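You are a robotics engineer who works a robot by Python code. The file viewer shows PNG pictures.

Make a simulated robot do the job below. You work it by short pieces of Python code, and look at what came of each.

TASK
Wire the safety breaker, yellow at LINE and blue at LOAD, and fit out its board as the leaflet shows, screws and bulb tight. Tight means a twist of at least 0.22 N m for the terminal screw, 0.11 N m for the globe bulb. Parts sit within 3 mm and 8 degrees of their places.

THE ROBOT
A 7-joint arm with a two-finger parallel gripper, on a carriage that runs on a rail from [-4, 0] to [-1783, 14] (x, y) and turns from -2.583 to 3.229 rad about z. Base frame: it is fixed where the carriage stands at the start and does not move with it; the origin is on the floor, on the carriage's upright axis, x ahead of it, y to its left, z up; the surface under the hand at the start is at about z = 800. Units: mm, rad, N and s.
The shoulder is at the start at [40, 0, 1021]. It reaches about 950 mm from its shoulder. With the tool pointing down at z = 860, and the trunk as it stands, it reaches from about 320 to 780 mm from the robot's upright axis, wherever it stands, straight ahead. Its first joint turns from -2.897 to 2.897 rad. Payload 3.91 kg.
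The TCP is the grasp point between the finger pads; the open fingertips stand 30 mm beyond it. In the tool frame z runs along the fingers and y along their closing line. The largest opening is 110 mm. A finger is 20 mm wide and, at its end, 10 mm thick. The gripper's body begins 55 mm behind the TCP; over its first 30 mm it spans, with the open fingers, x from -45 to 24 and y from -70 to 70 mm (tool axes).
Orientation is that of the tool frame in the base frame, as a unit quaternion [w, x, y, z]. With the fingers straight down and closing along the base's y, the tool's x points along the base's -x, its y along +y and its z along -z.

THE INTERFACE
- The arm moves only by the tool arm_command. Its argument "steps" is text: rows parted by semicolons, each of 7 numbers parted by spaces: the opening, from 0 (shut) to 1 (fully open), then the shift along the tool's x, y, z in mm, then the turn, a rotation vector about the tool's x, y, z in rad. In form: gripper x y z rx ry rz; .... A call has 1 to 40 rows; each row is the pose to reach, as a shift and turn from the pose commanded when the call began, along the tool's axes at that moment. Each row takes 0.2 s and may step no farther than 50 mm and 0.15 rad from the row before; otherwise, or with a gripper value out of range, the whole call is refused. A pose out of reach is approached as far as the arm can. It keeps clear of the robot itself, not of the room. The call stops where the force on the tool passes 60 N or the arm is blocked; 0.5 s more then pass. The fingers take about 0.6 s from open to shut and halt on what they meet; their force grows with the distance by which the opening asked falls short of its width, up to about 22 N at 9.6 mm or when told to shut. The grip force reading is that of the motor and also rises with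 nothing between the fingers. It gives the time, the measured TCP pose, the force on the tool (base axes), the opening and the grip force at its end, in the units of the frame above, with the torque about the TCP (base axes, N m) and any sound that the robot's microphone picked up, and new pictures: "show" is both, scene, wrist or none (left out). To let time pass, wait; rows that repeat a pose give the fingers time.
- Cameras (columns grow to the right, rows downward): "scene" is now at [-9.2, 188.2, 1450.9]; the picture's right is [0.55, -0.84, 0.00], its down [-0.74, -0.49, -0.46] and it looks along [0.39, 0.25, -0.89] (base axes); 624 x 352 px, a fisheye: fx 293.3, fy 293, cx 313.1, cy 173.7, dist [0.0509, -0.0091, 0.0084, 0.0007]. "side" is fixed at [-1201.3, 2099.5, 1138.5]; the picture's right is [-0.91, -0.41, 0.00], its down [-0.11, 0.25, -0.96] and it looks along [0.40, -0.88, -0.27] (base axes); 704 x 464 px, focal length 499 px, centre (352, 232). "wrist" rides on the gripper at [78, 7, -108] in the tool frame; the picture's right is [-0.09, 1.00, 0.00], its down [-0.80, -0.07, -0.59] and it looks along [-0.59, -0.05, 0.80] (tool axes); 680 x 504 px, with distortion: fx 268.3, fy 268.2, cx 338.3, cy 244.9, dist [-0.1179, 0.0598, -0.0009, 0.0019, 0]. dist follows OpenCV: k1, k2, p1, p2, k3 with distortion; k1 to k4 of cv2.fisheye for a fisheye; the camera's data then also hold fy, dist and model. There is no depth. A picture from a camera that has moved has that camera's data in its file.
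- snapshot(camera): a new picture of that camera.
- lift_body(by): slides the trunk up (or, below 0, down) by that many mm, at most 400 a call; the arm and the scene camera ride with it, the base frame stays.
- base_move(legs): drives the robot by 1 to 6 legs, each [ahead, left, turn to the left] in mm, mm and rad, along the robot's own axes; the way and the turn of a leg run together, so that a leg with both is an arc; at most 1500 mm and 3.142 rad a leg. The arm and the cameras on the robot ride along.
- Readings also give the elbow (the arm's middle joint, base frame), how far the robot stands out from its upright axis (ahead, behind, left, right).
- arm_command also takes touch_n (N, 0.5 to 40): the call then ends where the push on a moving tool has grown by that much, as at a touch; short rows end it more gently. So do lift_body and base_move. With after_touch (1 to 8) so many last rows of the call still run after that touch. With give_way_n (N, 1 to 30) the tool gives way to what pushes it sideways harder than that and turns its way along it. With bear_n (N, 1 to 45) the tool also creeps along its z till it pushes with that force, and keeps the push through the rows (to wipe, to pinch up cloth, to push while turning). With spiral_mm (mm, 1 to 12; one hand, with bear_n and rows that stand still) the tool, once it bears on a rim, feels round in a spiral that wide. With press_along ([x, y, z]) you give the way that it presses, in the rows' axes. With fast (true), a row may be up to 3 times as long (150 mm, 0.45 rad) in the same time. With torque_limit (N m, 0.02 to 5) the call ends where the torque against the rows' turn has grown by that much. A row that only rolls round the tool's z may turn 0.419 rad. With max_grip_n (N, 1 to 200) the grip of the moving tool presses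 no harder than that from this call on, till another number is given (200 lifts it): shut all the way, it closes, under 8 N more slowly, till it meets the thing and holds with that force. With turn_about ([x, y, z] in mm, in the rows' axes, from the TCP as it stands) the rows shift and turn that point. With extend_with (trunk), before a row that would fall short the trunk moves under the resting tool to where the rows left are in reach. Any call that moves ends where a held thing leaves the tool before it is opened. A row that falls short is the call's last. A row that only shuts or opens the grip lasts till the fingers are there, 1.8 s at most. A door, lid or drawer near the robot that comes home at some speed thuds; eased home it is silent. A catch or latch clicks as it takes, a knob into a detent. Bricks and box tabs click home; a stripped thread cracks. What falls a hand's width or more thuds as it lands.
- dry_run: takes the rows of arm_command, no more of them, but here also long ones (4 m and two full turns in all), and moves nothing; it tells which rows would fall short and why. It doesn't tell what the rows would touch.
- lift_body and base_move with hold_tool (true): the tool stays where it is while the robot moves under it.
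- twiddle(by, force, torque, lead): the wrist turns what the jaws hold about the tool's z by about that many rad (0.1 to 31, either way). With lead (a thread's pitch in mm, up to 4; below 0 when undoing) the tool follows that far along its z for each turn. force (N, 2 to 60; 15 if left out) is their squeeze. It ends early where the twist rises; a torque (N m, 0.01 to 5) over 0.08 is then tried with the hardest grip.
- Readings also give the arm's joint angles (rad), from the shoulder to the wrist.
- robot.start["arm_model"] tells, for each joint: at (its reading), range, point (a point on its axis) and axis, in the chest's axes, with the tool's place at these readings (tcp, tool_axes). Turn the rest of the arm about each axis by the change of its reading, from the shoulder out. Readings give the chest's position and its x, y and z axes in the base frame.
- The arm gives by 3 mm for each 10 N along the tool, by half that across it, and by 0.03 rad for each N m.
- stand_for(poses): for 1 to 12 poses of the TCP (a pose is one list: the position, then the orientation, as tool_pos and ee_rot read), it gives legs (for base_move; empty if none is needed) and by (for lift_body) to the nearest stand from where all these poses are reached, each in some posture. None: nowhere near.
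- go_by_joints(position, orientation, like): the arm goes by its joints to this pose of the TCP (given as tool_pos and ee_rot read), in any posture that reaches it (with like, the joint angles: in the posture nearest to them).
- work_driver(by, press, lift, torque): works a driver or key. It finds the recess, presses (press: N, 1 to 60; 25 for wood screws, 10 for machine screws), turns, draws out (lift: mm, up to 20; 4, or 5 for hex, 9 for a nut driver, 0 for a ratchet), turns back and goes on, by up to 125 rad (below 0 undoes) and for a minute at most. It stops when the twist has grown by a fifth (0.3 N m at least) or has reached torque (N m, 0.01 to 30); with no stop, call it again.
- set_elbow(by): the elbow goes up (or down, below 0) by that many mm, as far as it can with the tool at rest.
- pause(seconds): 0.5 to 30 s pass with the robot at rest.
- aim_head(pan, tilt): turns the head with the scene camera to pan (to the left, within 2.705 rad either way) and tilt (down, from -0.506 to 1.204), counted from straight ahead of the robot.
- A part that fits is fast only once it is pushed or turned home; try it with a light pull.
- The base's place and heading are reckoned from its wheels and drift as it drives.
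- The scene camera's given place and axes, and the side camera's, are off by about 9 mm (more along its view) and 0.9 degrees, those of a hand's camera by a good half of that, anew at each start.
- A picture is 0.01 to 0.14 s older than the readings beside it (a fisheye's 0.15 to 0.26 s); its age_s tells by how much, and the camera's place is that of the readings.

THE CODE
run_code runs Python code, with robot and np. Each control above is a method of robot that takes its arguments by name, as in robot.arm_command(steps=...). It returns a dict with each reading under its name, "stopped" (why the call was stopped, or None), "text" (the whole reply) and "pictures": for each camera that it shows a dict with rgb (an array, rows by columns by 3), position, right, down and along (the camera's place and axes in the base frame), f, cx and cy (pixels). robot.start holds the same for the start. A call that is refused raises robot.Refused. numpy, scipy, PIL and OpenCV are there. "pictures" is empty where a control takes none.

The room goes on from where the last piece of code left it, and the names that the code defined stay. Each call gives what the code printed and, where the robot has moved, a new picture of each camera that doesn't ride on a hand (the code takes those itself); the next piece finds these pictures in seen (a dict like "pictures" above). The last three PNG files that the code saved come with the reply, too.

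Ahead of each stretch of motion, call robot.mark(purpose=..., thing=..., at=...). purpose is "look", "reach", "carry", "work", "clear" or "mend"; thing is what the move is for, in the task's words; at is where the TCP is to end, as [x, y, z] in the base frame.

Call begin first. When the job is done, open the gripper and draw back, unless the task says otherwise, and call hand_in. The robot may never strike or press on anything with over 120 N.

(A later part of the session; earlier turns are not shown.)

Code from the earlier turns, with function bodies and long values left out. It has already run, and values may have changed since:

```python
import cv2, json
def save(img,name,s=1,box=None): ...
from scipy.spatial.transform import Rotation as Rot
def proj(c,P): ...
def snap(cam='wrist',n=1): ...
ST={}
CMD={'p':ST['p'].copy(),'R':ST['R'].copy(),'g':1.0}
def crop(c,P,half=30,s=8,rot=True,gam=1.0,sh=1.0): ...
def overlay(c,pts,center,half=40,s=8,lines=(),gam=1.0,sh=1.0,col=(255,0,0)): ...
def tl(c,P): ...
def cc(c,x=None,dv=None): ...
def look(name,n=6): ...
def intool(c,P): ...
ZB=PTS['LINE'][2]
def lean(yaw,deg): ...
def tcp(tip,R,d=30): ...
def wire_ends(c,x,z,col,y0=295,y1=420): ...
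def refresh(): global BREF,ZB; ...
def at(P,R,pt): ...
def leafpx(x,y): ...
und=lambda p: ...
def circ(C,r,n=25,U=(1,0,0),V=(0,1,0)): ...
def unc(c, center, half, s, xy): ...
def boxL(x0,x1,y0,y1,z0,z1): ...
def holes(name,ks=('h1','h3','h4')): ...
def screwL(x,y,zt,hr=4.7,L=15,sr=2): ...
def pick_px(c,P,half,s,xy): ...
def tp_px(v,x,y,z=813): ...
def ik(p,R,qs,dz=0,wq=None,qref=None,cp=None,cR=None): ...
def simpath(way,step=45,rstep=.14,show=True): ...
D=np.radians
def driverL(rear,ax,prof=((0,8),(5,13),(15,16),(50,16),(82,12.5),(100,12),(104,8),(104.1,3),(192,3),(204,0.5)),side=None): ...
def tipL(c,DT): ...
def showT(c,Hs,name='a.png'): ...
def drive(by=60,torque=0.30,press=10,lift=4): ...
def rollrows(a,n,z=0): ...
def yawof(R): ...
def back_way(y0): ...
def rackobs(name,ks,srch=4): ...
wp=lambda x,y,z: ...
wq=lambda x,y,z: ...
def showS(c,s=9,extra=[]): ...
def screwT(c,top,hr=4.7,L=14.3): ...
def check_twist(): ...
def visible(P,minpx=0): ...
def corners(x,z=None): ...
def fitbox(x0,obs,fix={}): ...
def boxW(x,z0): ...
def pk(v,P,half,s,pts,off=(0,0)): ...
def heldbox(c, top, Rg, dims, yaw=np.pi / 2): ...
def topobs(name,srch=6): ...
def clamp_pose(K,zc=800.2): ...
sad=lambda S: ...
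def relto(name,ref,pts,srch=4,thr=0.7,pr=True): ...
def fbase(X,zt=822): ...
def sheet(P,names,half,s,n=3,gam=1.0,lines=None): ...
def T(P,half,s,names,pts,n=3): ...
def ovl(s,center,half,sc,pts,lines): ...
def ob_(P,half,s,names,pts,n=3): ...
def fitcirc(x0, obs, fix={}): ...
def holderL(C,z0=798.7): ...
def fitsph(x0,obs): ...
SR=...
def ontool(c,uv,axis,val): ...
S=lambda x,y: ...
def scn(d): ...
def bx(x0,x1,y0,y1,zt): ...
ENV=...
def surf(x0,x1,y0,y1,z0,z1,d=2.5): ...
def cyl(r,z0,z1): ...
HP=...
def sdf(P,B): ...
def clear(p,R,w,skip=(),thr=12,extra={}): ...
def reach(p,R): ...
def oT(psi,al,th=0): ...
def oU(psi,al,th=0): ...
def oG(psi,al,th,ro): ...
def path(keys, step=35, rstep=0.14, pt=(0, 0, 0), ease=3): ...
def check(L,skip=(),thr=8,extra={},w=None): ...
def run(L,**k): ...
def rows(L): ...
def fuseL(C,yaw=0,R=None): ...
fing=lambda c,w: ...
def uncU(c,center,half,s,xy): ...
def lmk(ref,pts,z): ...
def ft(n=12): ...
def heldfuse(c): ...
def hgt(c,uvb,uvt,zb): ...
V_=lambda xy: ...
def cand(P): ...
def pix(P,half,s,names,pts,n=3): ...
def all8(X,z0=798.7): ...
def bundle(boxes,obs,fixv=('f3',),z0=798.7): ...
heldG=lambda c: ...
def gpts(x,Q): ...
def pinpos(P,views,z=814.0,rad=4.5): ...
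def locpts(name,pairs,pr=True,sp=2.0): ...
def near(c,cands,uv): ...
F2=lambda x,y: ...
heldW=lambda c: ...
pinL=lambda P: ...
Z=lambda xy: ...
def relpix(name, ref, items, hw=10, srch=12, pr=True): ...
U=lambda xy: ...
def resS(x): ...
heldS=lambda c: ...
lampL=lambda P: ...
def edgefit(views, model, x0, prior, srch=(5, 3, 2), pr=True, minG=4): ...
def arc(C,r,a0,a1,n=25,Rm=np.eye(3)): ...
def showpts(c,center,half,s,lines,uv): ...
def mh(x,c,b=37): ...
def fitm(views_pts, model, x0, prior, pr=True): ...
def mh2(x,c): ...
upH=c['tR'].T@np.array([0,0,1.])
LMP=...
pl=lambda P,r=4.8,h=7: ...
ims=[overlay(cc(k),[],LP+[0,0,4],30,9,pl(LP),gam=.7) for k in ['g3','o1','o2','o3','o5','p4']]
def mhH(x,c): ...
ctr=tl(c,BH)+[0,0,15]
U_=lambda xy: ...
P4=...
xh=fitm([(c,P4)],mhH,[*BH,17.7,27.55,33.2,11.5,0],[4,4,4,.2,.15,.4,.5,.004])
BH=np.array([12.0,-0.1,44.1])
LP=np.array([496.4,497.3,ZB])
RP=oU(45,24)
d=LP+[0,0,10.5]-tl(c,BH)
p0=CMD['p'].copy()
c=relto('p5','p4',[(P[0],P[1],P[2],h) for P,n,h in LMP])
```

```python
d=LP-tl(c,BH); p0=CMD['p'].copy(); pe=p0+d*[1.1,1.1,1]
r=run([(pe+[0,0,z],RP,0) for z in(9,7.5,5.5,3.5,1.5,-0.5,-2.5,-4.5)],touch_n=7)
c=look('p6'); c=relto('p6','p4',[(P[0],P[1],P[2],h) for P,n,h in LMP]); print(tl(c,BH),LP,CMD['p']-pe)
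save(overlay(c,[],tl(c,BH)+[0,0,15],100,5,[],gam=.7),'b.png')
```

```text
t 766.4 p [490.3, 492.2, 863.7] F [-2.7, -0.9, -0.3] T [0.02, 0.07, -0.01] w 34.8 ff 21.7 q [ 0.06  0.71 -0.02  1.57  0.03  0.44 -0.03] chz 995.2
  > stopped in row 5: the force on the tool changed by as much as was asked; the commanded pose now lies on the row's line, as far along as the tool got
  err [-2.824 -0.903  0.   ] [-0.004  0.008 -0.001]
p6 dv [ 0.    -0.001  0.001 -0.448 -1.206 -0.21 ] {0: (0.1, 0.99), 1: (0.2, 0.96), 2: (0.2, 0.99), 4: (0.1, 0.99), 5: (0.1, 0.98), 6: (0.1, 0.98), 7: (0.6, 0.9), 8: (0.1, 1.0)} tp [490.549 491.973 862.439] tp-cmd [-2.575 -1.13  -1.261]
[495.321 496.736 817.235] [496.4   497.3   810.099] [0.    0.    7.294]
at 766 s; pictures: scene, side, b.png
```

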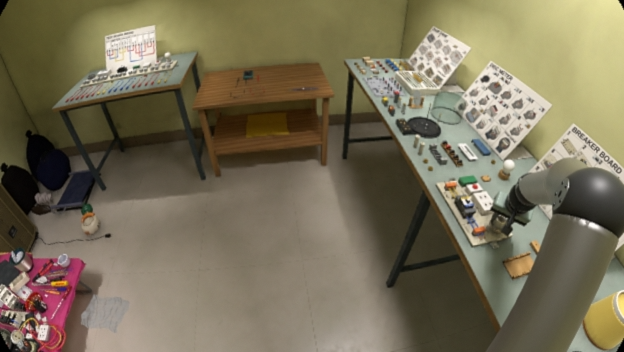

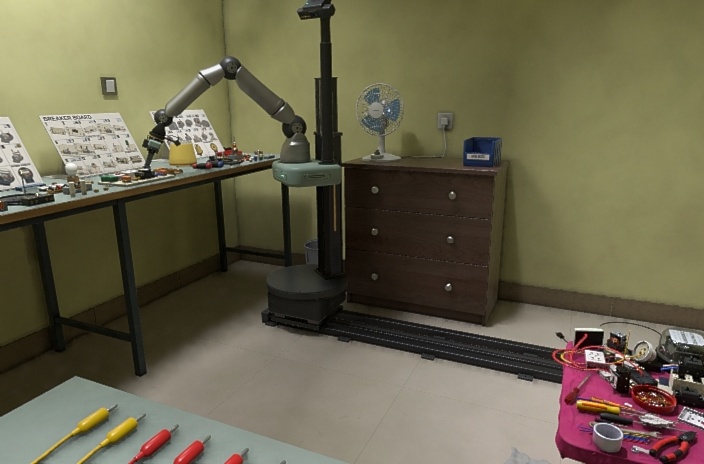

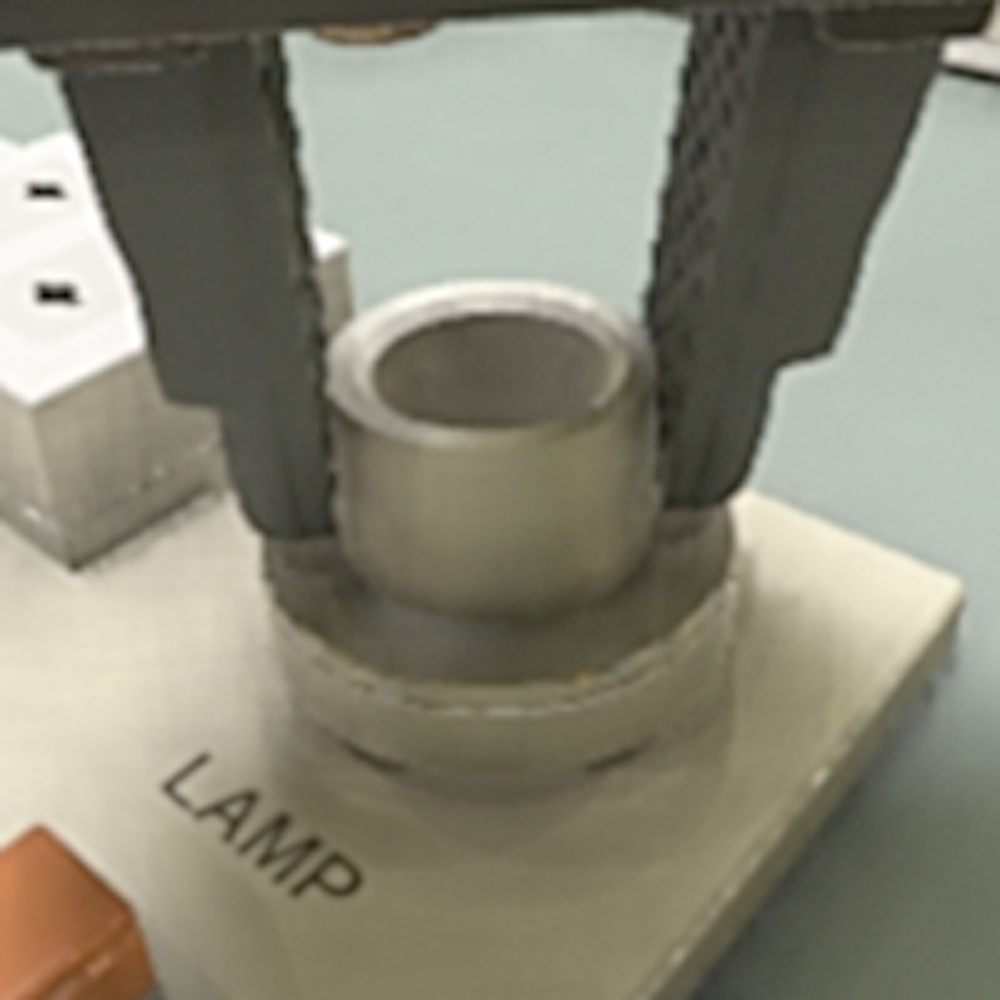

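```python
robot.mark(purpose='work',thing='lamp holder',at=[490.6,492.2,856.5])
p0=CMD['p']+[-0.6,-0.1,0]
r=run([(p0+[0,0,-z],RP,0) for z in(1.5,3,4.5,6,7.5,9,10.5,12,13,13)],touch_n=15)
c=look('p7'); c=relto('p7','p4',[(P[0],P[1],P[2],h) for P,n,h in LMP]); print(tl(c,BH),LP,CMD['p']-pe)
save(overlay(c,[],tl(c,BH)+[0,0,15],100,5,[m[::15] for m in mhH(xh,c)][:2],gam=.7),'b.png')
```

```text
t 768.9 p [491.5, 494.1, 858.2] F [-4.1, -3.8, 2.8] T [0.01, -0.02, 0.01] w 34.8 ff 22.0 q [ 0.06  0.72 -0.02  1.58  0.03  0.43 -0.02] chz 995.2
  > heard: snap
  > stopped in row 10: the force on the tool changed by as much as was asked; the commanded pose now lies on the row's line, as far along as the tool got
  err [-1.024  1.097  7.5  ] [-0.001  0.002 -0.003]
p7 dv [ 0.001 -0.001  0.     0.659 -0.946 -1.807] {0: (0.1, 0.99), 1: (0.2, 0.97), 2: (0.3, 0.99), 4: (0.2, 0.98), 5: (0.1, 0.98), 6: (0.2, 0.99), 7: (0.7, 0.84), 8: (0.1, 0.99)} tp [490.363 491.908 857.175] tp-cmd [-2.16  -1.095  6.475]
[495.288 496.69  811.99 ] [496.4   497.3   810.099] [-0.6   -0.1   -5.706]
at 769 s; pictures: scene, side, b.png
```

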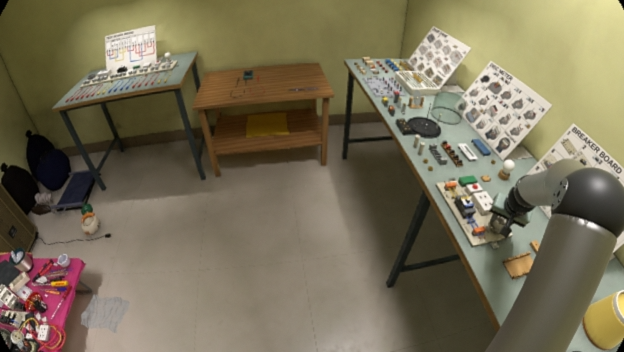

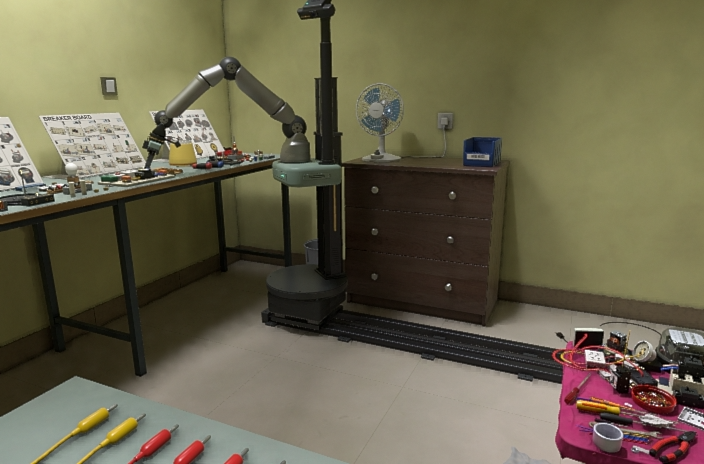

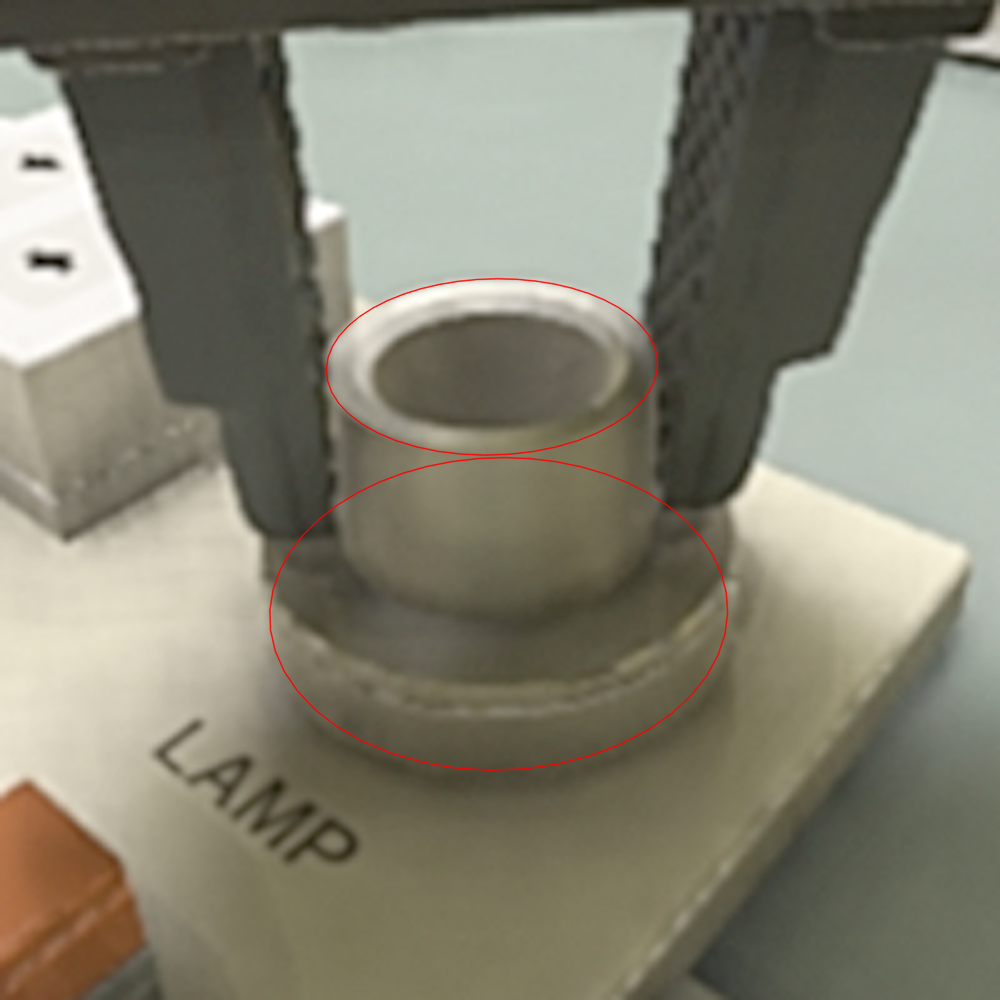

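```python
print(r['text'][-400:])
robot.mark(purpose='clear',thing='lamp holder',at=[488,489,895])
r=run([(CMD['p'].copy(),CMD['R'],56/110)])
print(ST['p'],CMD['p'])
c=look('p8'); c=relto('p8','p4',[(P[0],P[1],P[2],h) for P,n,h in LMP])
for k,Q in HP.items(): print(k,Q.min(0),Q.max(0),len(Q))
save(overlay(c,[],LP+[0,0,15],100,5,[m[::15] for m in mh2([*LP,18,27.9,33.5,12],c)][:2],gam=.7),'b.png')
```

```text
]
robot x, y, heading: [-3.5, 0.2, 0.859]
stands out: [717.0, 1386.0, 1590.0, 233.0]
chest position: [0.4, -0.4, 995.2]
chest axes: [[0.6567, 0.7541, 0.0004], [-0.7541, 0.6567, 0.0], [-0.0003, -0.0003, 1.0]]
head pan, tilt: [0.548, 0.721]
heard: snap
stopped in row 10: the force on the tool changed by as much as was asked; the commanded pose now lies on the row's line, as far along as the tool got
t 769.8 p [491.5, 494.1, 858.4] F [-0.2, 0.7, -0.2] T [0.03, 0.02, 0.0] w 55.9 ff 0.1 q [ 0.06  0.72 -0.02  1.58  0.03  0.42 -0.02] chz 995.3
  > mean force: [-0.15, -0.08, 0.09]
  err [-1.024  1.097  7.7  ] [-0.001  0.002 -0.003]
[491.5 494.1 858.4] [492.524 493.003 850.7  ]
p8 dv [ 0.001 -0.001  0.     0.68  -0.946 -1.915] {0: (0.1, 0.95), 1: (0.3, 0.97), 2: (0.3, 0.99), 4: (0.2, 0.98), 5: (0.1, 0.98), 6: (0.2, 0.97), 7: (0.7, 0.85), 8: (0.2, 0.98)} tp [490.344 491.978 857.322] tp-cmd [-2.179 -1.025  6.622]
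bar [ -24.  -56. -100.] [ 24.  56. -55.] 1634
box [ -45.  -25. -110.] [-22.  25. -55.] 690
cam [  63.279   -9.609 -138.933] [107.118  23.91  -97.775] 386
neck [ -38.  -38. -135.] [  38.   38. -100.] 296
wrist [ -48.  -48. -250.] [  48.   48. -135.] 888
at 770 s; pictures: scene, side, b.png
```

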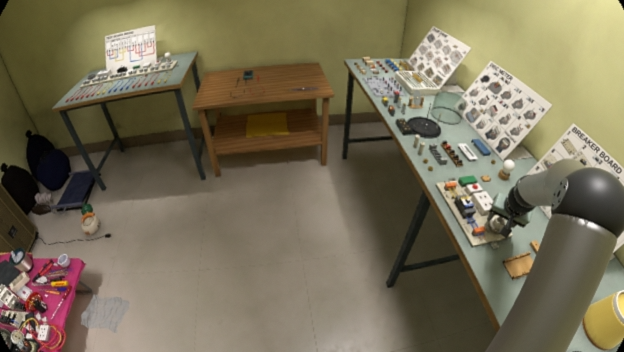

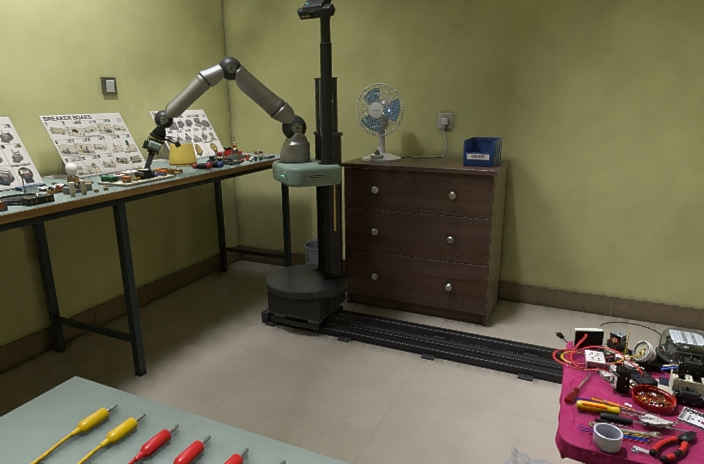

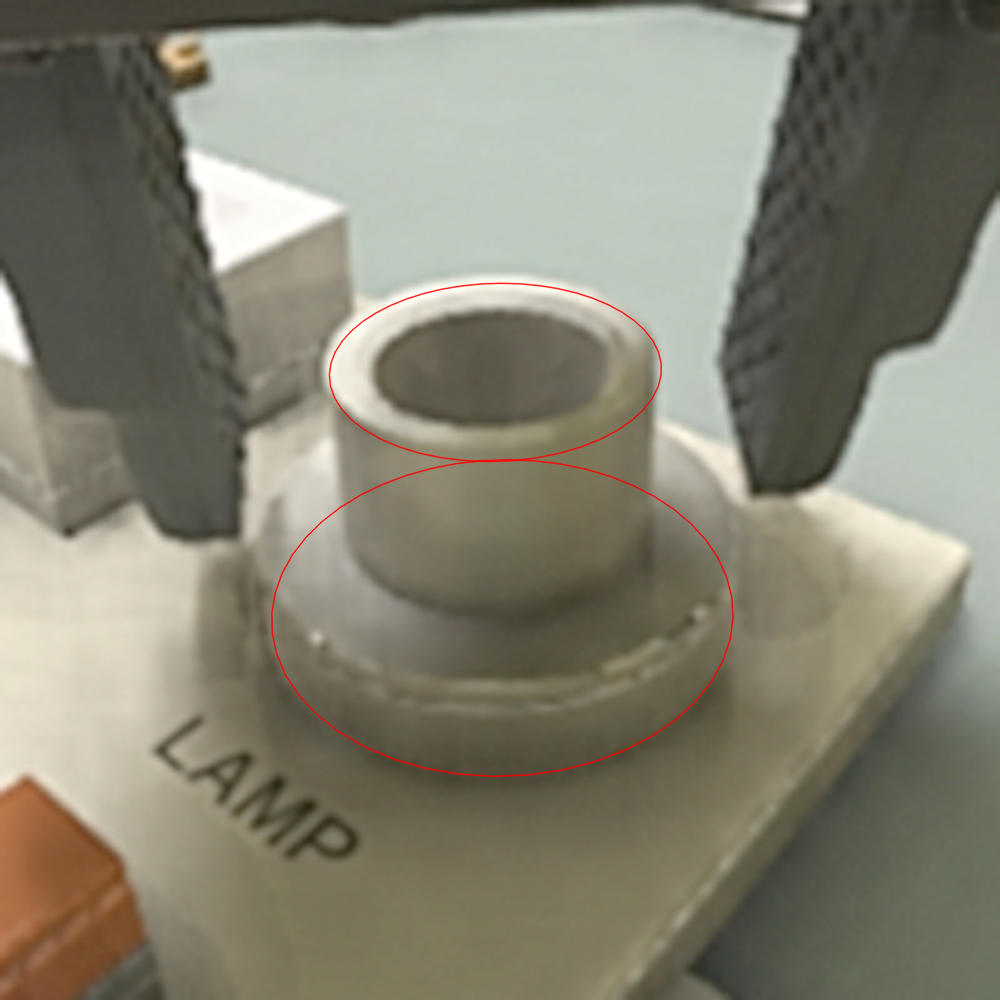

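```python
CMD['p']=np.array([492.5,493.0,858.2])
am=robot.start['arm_model']; print(am if not isinstance(am,dict) else {k:v for k,v in am.items()})
print(r["joints allow a turn about the tool's z of"])
ENV.pop('p5',None); ENV['hbase']=np.array([496.4,497.3,0,56,56,822.5]); ENV['htube']=np.array([496.4,497.3,0,36,36,844.])
for k in ['k1','l1','l2','m1','m2','n1','n2']:
    c=cc(k); R=c['tR']; print(k,c['tp'].round(),'alpha',np.degrees(np.arccos(-R[2,2])).round(),'psi',np.degrees(np.arctan2(R[1,2],R[0,2])).round(),'cam',c['position'].round(),'low',(tl(c,HP['cam'])[:,2].min()).round(1))
s=snap('scene',8); c=cc('p8')
u,v=proj(s,tl(c,[50,0,-100])); print(u,v)
def hull(s,P):
    q=proj(s,P).astype(np.float32); return cv2.convexHull(q)[:,0]
im=crop(s,(u,v),35,14,False,.6); h=(hull(s,tl(c,HP['cam']))-[round(u)-35,round(v)-35]+.5)*14
im2=im.copy(); cv2.polylines(im2,[h.astype(np.int32)],True,(255,0,0),1)
save(np.hstack([im,im2]),'a.png')
```

```text
{'at': [-0.08395, 0.10018, -0.19076, 1.82806, 0.02025, 1.2151, -0.11275], 'range': [[-2.86234, 2.86234], [-1.46608, 2.05949], [-2.56563, 2.56563], [0.03491, 2.56563], [-2.86234, 2.86234], [-2.00713, 2.00713], [-3.00197, 3.00197]], 'point': [[40.0, 0.0, -160.0], [40.0, 0.0, 0.0], [51.4, 1.0, 113.4], [115.3, -0.9, 374.4], [235.7, -13.7, 369.7], [463.8, -39.6, 284.4], [463.8, -39.6, 214.4]], 'axis': [[0.0, 0.0, -1.0], [-0.0839, 0.9965, 0.0], [0.0997, 0.0084, 0.995], [0.1056, 0.9942, -0.019], [0.9314, -0.1056, -0.3482], [0.1127, 0.9936, 0.0], [0.0001, 0.0, -1.0]], 'slides': [False, False, False, False, False, False, False], 'tcp': [463.8, -39.6, 79.4], 'tool_axes': [[-1.0, 0.0001, -0.0001], [0.0001, 1.0, 0.0], [0.0001, 0.0, -1.0]]}
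[3.84, -3.84]
k1 [497. 622. 873.] alpha 52.0 psi 90.0 cam [ 506.  589. 1000.] low 994.0
l1 [540. 722. 856.] alpha 51.0 psi 87.0 cam [524. 591. 860.] low 847.1
l2 [538. 724. 837.] alpha 51.0 psi 87.0 cam [522. 593. 841.] low 827.8
m1 [469. 650. 864.] alpha 51.0 psi 0.0 cam [337. 658. 868.] low 855.5
m2 [470. 652. 857.] alpha 51.0 psi 0.0 cam [338. 660. 862.] low 848.8
n1 [624. 600. 861.] alpha 36.0 psi 81.0 cam [594. 477. 900.] low 887.5
n2 [621. 602. 841.] alpha 36.0 psi 81.0 cam [591. 479. 879.] low 866.9
515.0496289547549 230.19638451121395
at 770 s; pictures: a.png
```

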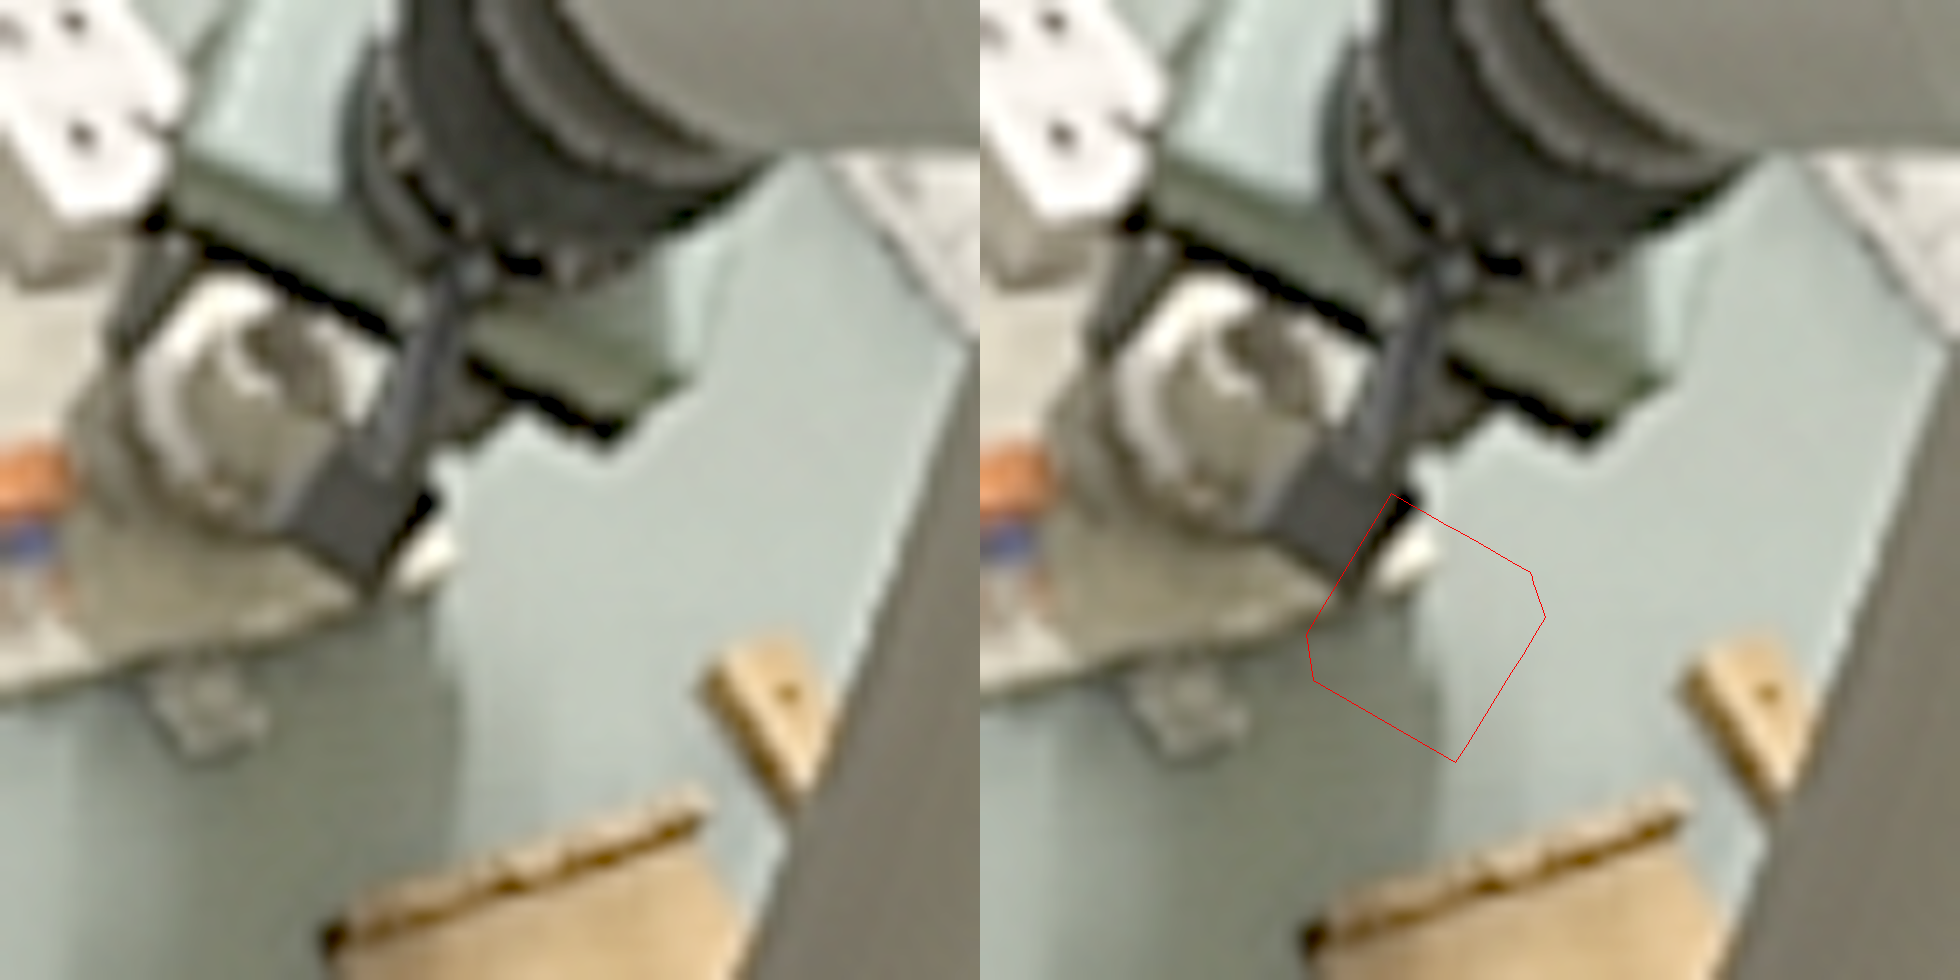

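```python
RB=oU(45.6,69.5); PB=np.array([2,0,22.5]); G0=np.array([690.9,709.2,855.9])
pb=at(G0,RB,PB); print(pb,reach(pb,RB),clear(pb,RB,66,thr=25))
u45=np.array([np.cos(D(45.6)),np.sin(D(45.6)),0])
pv=pb-u45*26+[0,0,26]
p1=CMD['p'].copy()
keys=[[*p1,45,24,0,0,56/110],[*(p1+[-2,-2,42]),45,25,0,0,58/110],[545,555,935,45.3,42,0,0,66/110],[615,631,925,45.6,62,0,0,70/110],[*pv,45.6,69.5,0,0,70/110]]
LB=path(keys,step=32,rstep=0.12)
check(LB+[(pb+[0,0,2],RB,70/110)],thr=22)
```

```text
[676.645 694.643 865.653] (737.4, 937) [(1.7, 'f-', 'bulb'), (2.1, 'f+', 'bulb'), (9.0, 'cam', 'bench'), (14.1, 'cam', 'board'), (24.2, 'f-', 'leaflet')]
0 [491. 492. 873.] (570.8, 1060) [ 0.1  0.7 -0.   1.6  0.   0.4 -0. ] 0.0 [(2.5, 'f+', 'htube'), (3.1, 'f-', 'htube'), (18.6, 'f+', 'socket')]
1 [491. 491. 902.] (566.9, 1088) [ 0.1  0.6 -0.   1.6  0.   0.5 -0. ] 0.0 []
2 [506. 509. 919.] (574.5, 1097) [ 0.1  0.6 -0.   1.5  0.   0.4 -0. ] 0.0 []
3 [523. 530. 930.] (585.6, 1096) [ 0.1  0.7 -0.   1.5  0.   0.4 -0. ] 0.0 []
4 [542. 552. 935.] (598.5, 1089) [ 0.1  0.7 -0.   1.4  0.   0.3 -0. ] 0.0 []
5 [562. 574. 934.] (612.5, 1074) [ 0.1  0.8 -0.   1.4  0.   0.2 -0. ] 0.0 []
6 [582. 595. 932.] (628.1, 1055) [ 0.1  0.8 -0.   1.3  0.   0.1 -0. ] 0.0 []
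7 [602. 617. 928.] (646.0, 1034) [ 0.1  0.9  0.   1.2  0.  -0.  -0. ] 0.0 []
8 [621. 638. 923.] (667.0, 1015) [ 0.1  1.   0.   1.1  0.  -0.1 -0. ] 0.0 []
9 [640. 657. 912.] (688.5, 992) [ 0.1  1.1  0.   1.   0.  -0.1 -0. ] 0.0 []
10 [651. 669. 901.] (702.0, 975) [ 0.1  1.2  0.   0.9  0.  -0.1 -0. ] 0.0 [(10.4, 'cam', 'socket')]
11 [657. 674. 894.] (709.0, 966) [ 0.1  1.2  0.   0.8  0.  -0.1 -0. ] 0.0 [(10.6, 'cam', 'socket'), (18.0, 'f-', 'bulb'), (18.5, 'f+', 'bulb')]
12 [658. 676. 892.] (711.4, 963) [ 0.1  1.2  0.   0.8  0.  -0.1 -0. ] 0.0 [(12.0, 'cam', 'socket'), (15.7, 'f-', 'bulb'), (16.2, 'f+', 'bulb')]
13 [677. 695. 868.] (737.4, 939) [ 0.1  1.4 -0.   0.4  0.   0.1 -0. ] 0.0 [(3.7, 'f-', 'bulb'), (4.1, 'f+', 'bulb'), (11.0, 'cam', 'bench')]
every row is in reach
at 770 s; pictures: scene, side
```

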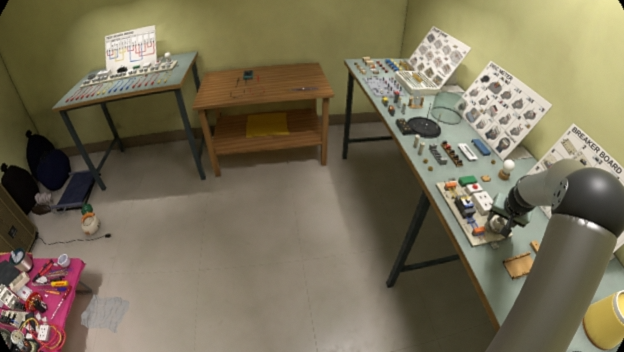

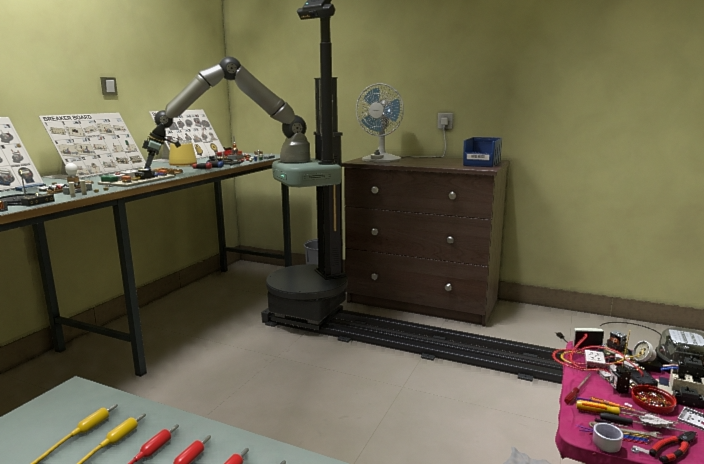

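```python
pv=pb-u45*18+[0,0,32]
keys=[[*p1,45,24,0,0,56/110],[*(p1+[-2,-2,42]),45,25,0,0,58/110],[548,558,935,45.3,41,0,0,66/110],[620,636,928,45.6,60,0,0,70/110],[*pv,45.6,68,0,0,70/110]]
LB=path(keys,step=32,rstep=0.12)
print([clear(p,R,g*110,thr=22)[:2] for p,R,g in LB]); print(robot.dry_run(steps=rows(LB))['text'])
if min([x[0] for p,R,g in LB[1:] for x in clear(p,R,g*110,thr=22) if x[2]!='bulb']+[99])>17:
    robot.mark(purpose='reach',thing='globe bulb',at=[float(x) for x in pb])
    r=run(LB)
    c=look('q1')
    save(np.rot90(c['rgb'],2).copy(),'a.png',2)
    save(overlay(c,[],G0-[0,0,25],100,5,[circ(SR[:3],SR[3]),circ((SR[0],SR[1],798.7),SR[3]),circ(G0,22.1)]),'b.png')
```

```text
[[(2.5, 'f+', 'htube'), (3.1, 'f-', 'htube')], [], [], [], [], [], [], [], [], [], [(21.6, 'cam', 'socket'), (21.8, 'f-', 'bulb')], [(14.3, 'f-', 'bulb'), (14.9, 'f+', 'bulb')], [(11.8, 'f-', 'bulb'), (12.4, 'f+', 'bulb')]]
every row is in reach
t 772.9 p [662.8, 682.5, 896.8] F [-0.2, 0.7, 0.1] T [0.02, -0.01, -0.01] w 69.7 ff 0.1 q [ 0.05  1.26 -0.01  0.7   0.03  0.   -0.02] chz 995.3
  err [-1.251  0.718 -0.853] [ 0.     0.005 -0.002]
at 773 s; pictures: scene, side, a.png, b.png
```

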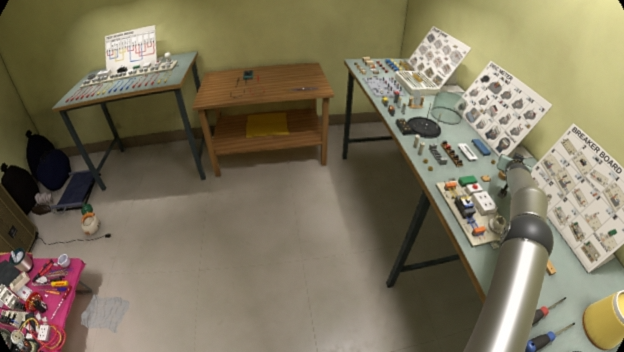

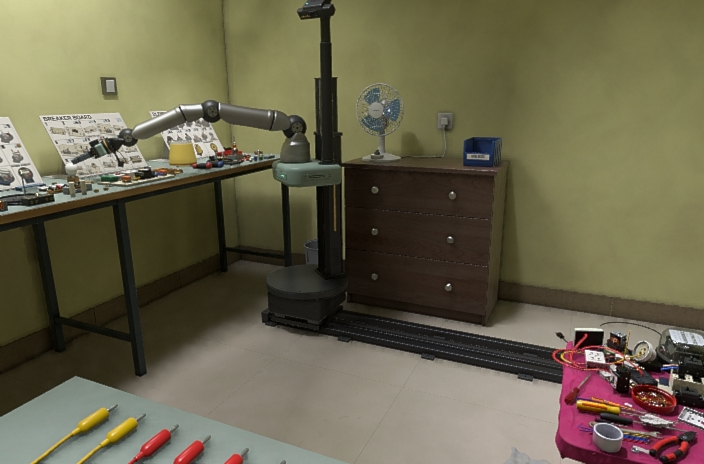

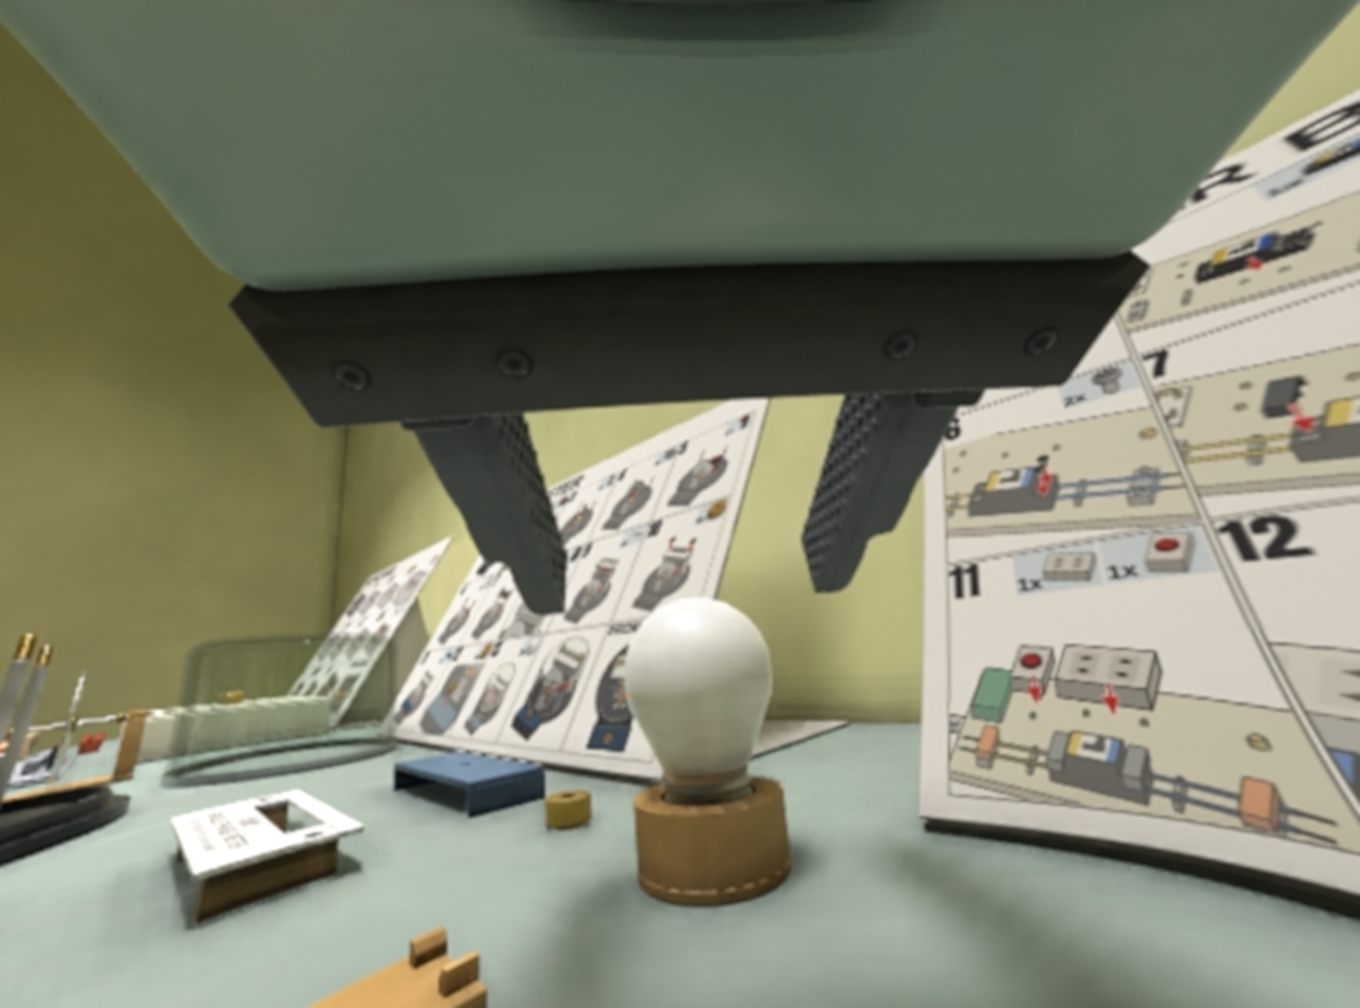

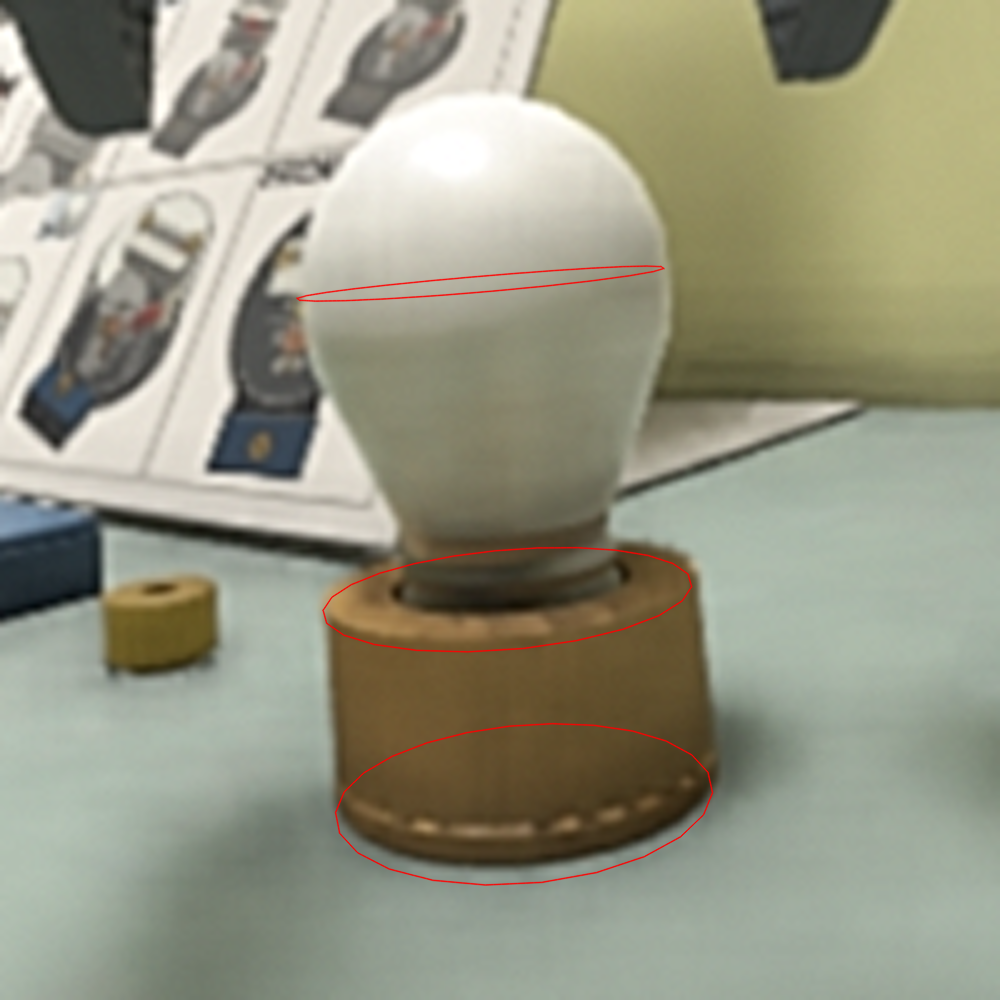

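```python
def sil(c,C,r,a0=-100,a1=100,n=41,up=(0,0,1)):
    v=np.array(C)-c['position']; d=np.linalg.norm(v); v=v/d; e1=np.array(up,float)-v*(v@np.array(up,float)); e1/=np.linalg.norm(e1); e2=np.cross(v,e1)
    a=np.radians(np.linspace(a0,a1,n)); return np.array(C)-v*r*r/d+r*np.sqrt(1-r*r/d/d)*(np.outer(np.cos(a),e1)+np.outer(np.sin(a),e2))
c=cc('q1')
ms=lambda x,c:[(sil(c,x[:3],x[3]),0)]
xq,uv=edgefit([c],ms,[691.2,708.6,857,22.4],[5,5,5,.02],srch=(3,2,1.5))
print('in tool',intool(c,xq[:3]),c['tp']-CMD['p'])
i1=showpts(c,G0,60,6,[sil(c,xq[:3],xq[3],-180,180)],uv[0])
ims=[i1]
for k in ['o5','l1']:
    c2=cc(k); x_,uv=edgefit([c2],lambda x,c:[(sil(c,x[:3],x[3],60,105,12),0),(sil(c,x[:3],x[3],-105,-60,12),0)],[690.9,709.2,855.9,22.4],[2,2,2,.02],srch=(3,2,1.5))
    ims.append(showpts(c2,G0,60,6,[sil(c2,x_[:3],x_[3],-180,180)],uv[0]))
save(np.hstack(ims),'a.png')
```

```text
fit [691.79 709.37 856.29  22.4 ] med 0.095 n 40
in tool [21.722 -1.188 51.899] [-0.932  0.068 -1.525]
fit [690.94 709.95 856.18  22.4 ] med 0.225 n 24
fit [690.5  709.67 855.07  22.4 ] med 0.07 n 11
at 773 s; pictures: none, as the robot has not moved
```

```python
PB=np.array([2.8,0,22.3]); RB=oU(45.6,69.3)
pc=at(xq[:3],RB,PB)+[0.9,-0.1,1.7]; print(pc,reach(pc,RB))
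p0=CMD['p'].copy()
L=[(p0+(pc-p0)*np.array([a,a,b]),oU(45.6,68+1.3*b),(70-10*b)/110) for a,b in((.35,.25),(.72,.55),(.93,.82),(1,.96),(1,1))]
print(robot.dry_run(steps=rows(L))['text'])
r=run(L,touch_n=6)
c=look('q2')
ms=lambda x,c:[(sil(c,x[:3],x[3],-70,70),0)]
xq2,uv=edgefit([c],ms,xq,[5,5,5,.02],srch=(4,2,1.5))
print('in tool',intool(c,xq2[:3]),c['tp']-CMD['p'])
save(showpts(c,G0-[0,0,20],110,5,[sil(c,xq2[:3],xq2[3],-180,180)],uv[0]),'b.png')
```

```text
[678.792 695.074 868.492] (739.4, 941)
every row is in reach
t 775.0 p [677.5, 696.0, 865.4] F [0.6, 0.5, 0.8] T [0.0, -0.01, 0.03] w 60.8 ff 0.0 q [ 0.05  1.48 -0.02  0.34  0.04  0.12 -0.01] chz 995.3
  err [-1.292  0.926 -3.092] [-0.006  0.006  0.   ]
fit [697.   714.69 859.66  22.4 ] med 0.235 n 40
in tool [-3.081  0.174 27.131] [-0.197  0.654 -1.968]
at 775 s; pictures: scene, side, b.png
```

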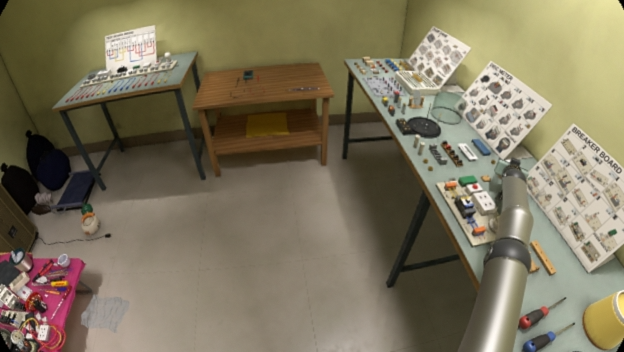

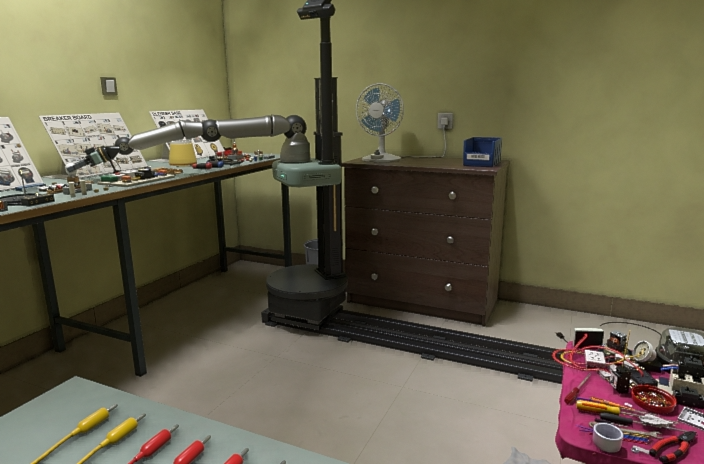

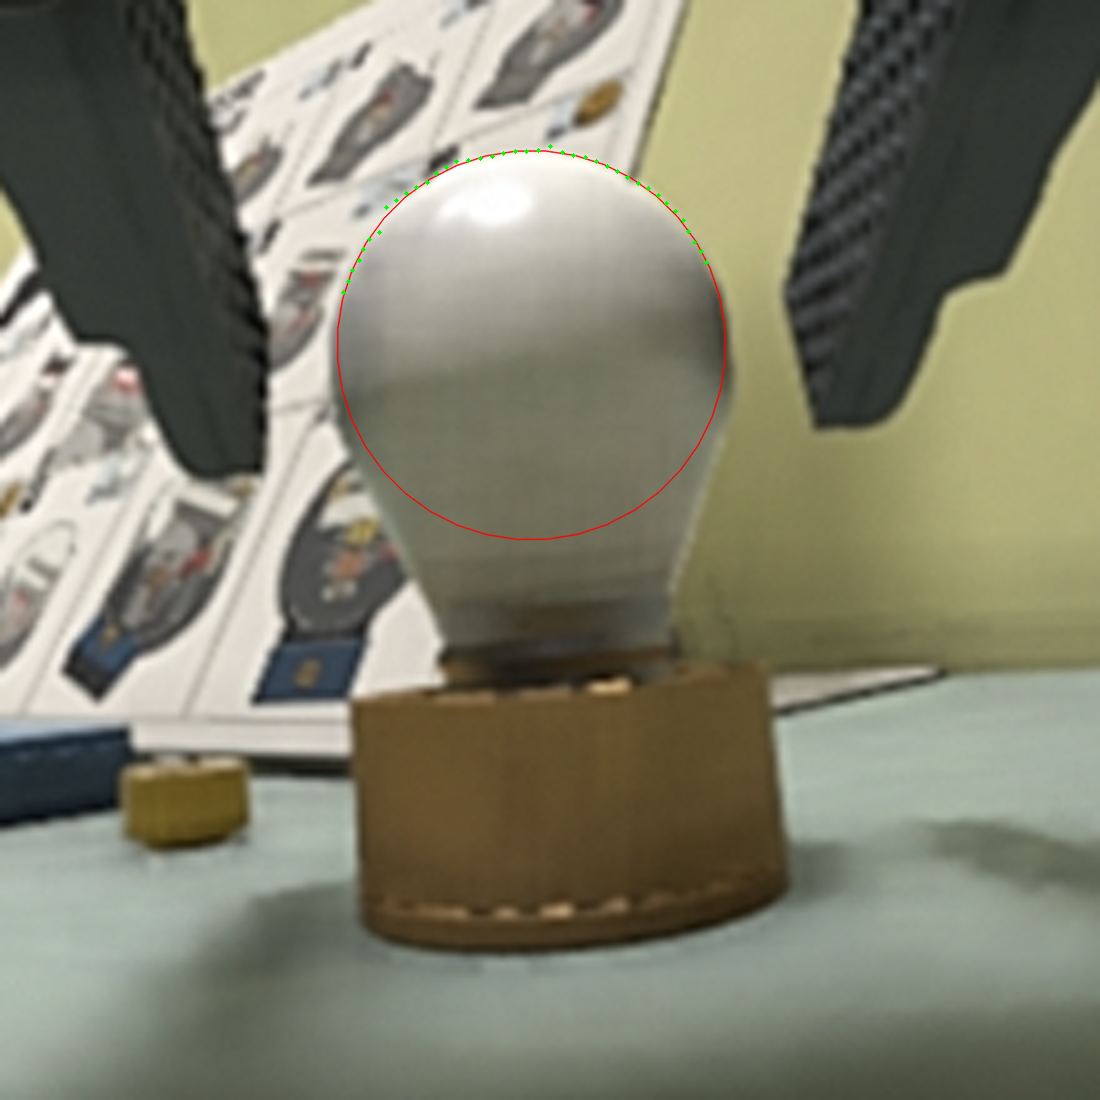

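```python
ms=lambda x,c:[(sil(c,x[:3],x[3],72,105,14),0),(sil(c,x[:3],x[3],-105,-72,14),0),(sil(c,x[:3],x[3],-15,15,5),0)]
xq2,uv=edgefit([c],ms,[692.5,710.5,857,22.4],[5,5,5,.02],srch=(3,2,1.5))
print('in tool',intool(c,xq2[:3]))
xq1,_=edgefit([cc('q1')],ms,xq,[5,5,5,.02],srch=(2,1.5))
save(showpts(c,G0-[0,0,20],110,5,[sil(c,xq2[:3],xq2[3],-180,180),circ(xq2[:3],22.4)]+fing(c,60.8),uv[0]),'b.png')
```

```text
fit [693.35 711.67 857.84  22.4 ] med 0.205 n 33
in tool [ 0.309  0.664 23.385]
fit [691.53 709.09 856.2   22.4 ] med 0.12 n 31
at 775 s; pictures: b.png
```

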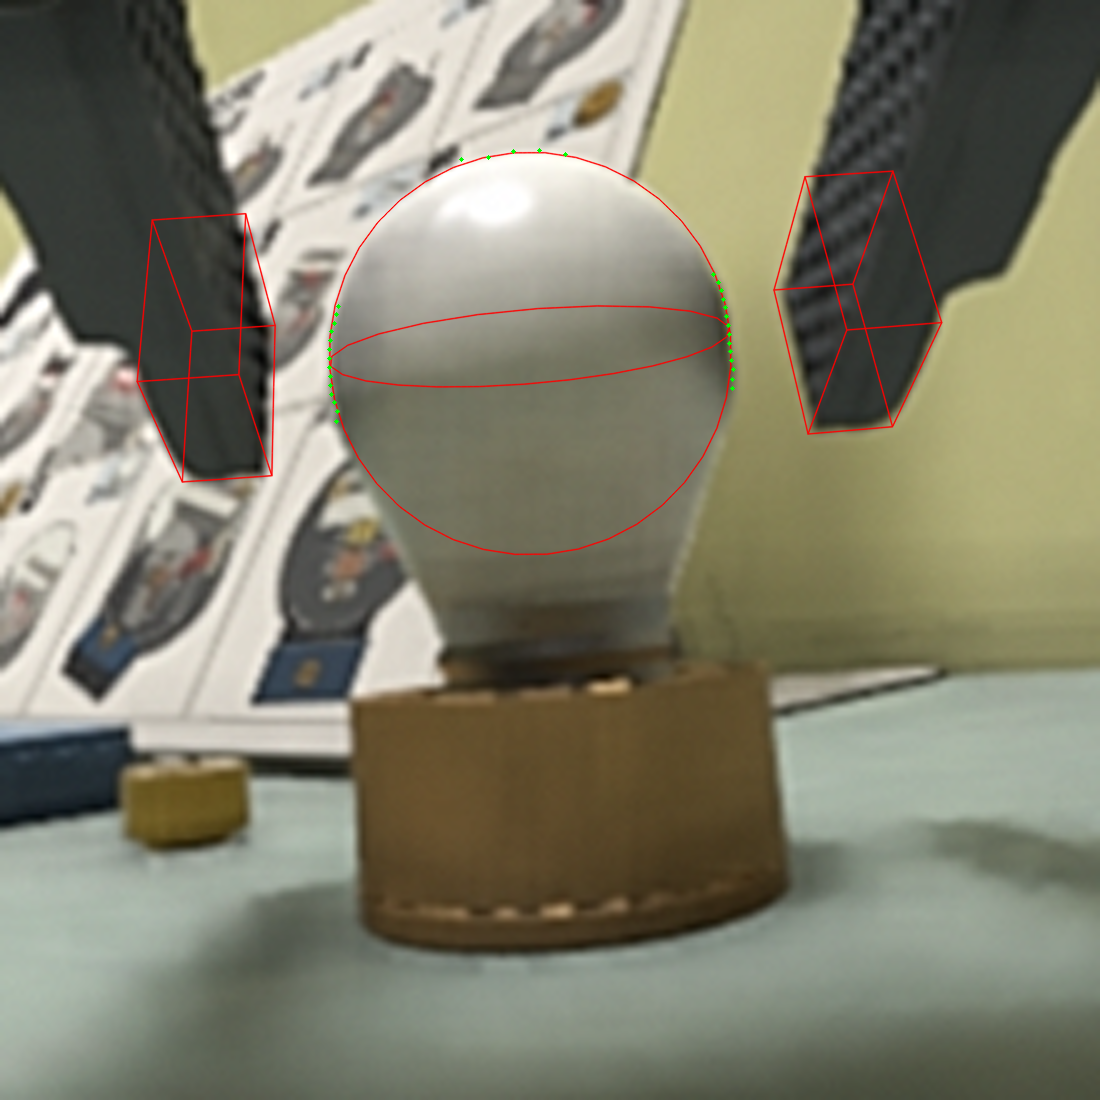

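```python
p=CMD['p']+RB@np.array([0,0.5,0.6])
r=run([(p,RB,50/110),(p,RB,0.0)],max_grip_n=15)
c=look('q3')
xq3,uv=edgefit([c],ms,xq2,[5,5,5,.02],srch=(2,1.5)); print(intool(c,xq3[:3]))
save(overlay(c,[],G0-[0,0,20],110,5,[]),'b.png')
```

```text
t 776.1 p [677.4, 694.8, 866.3] F [0.0, -0.3, -1.3] T [0.01, 0.03, 0.02] w 42.8 ff 13.8 q [ 0.05  1.49 -0.03  0.32  0.04  0.13 -0.01] chz 995.3
  err [-1.427 -1.025 -1.98 ] [-0.006  0.006  0.   ]
fit [691.86 709.83 857.3   22.4 ] med 0.24 n 30
[ 2.32  -0.207 21.654]
at 776 s; pictures: scene, side, b.png
```

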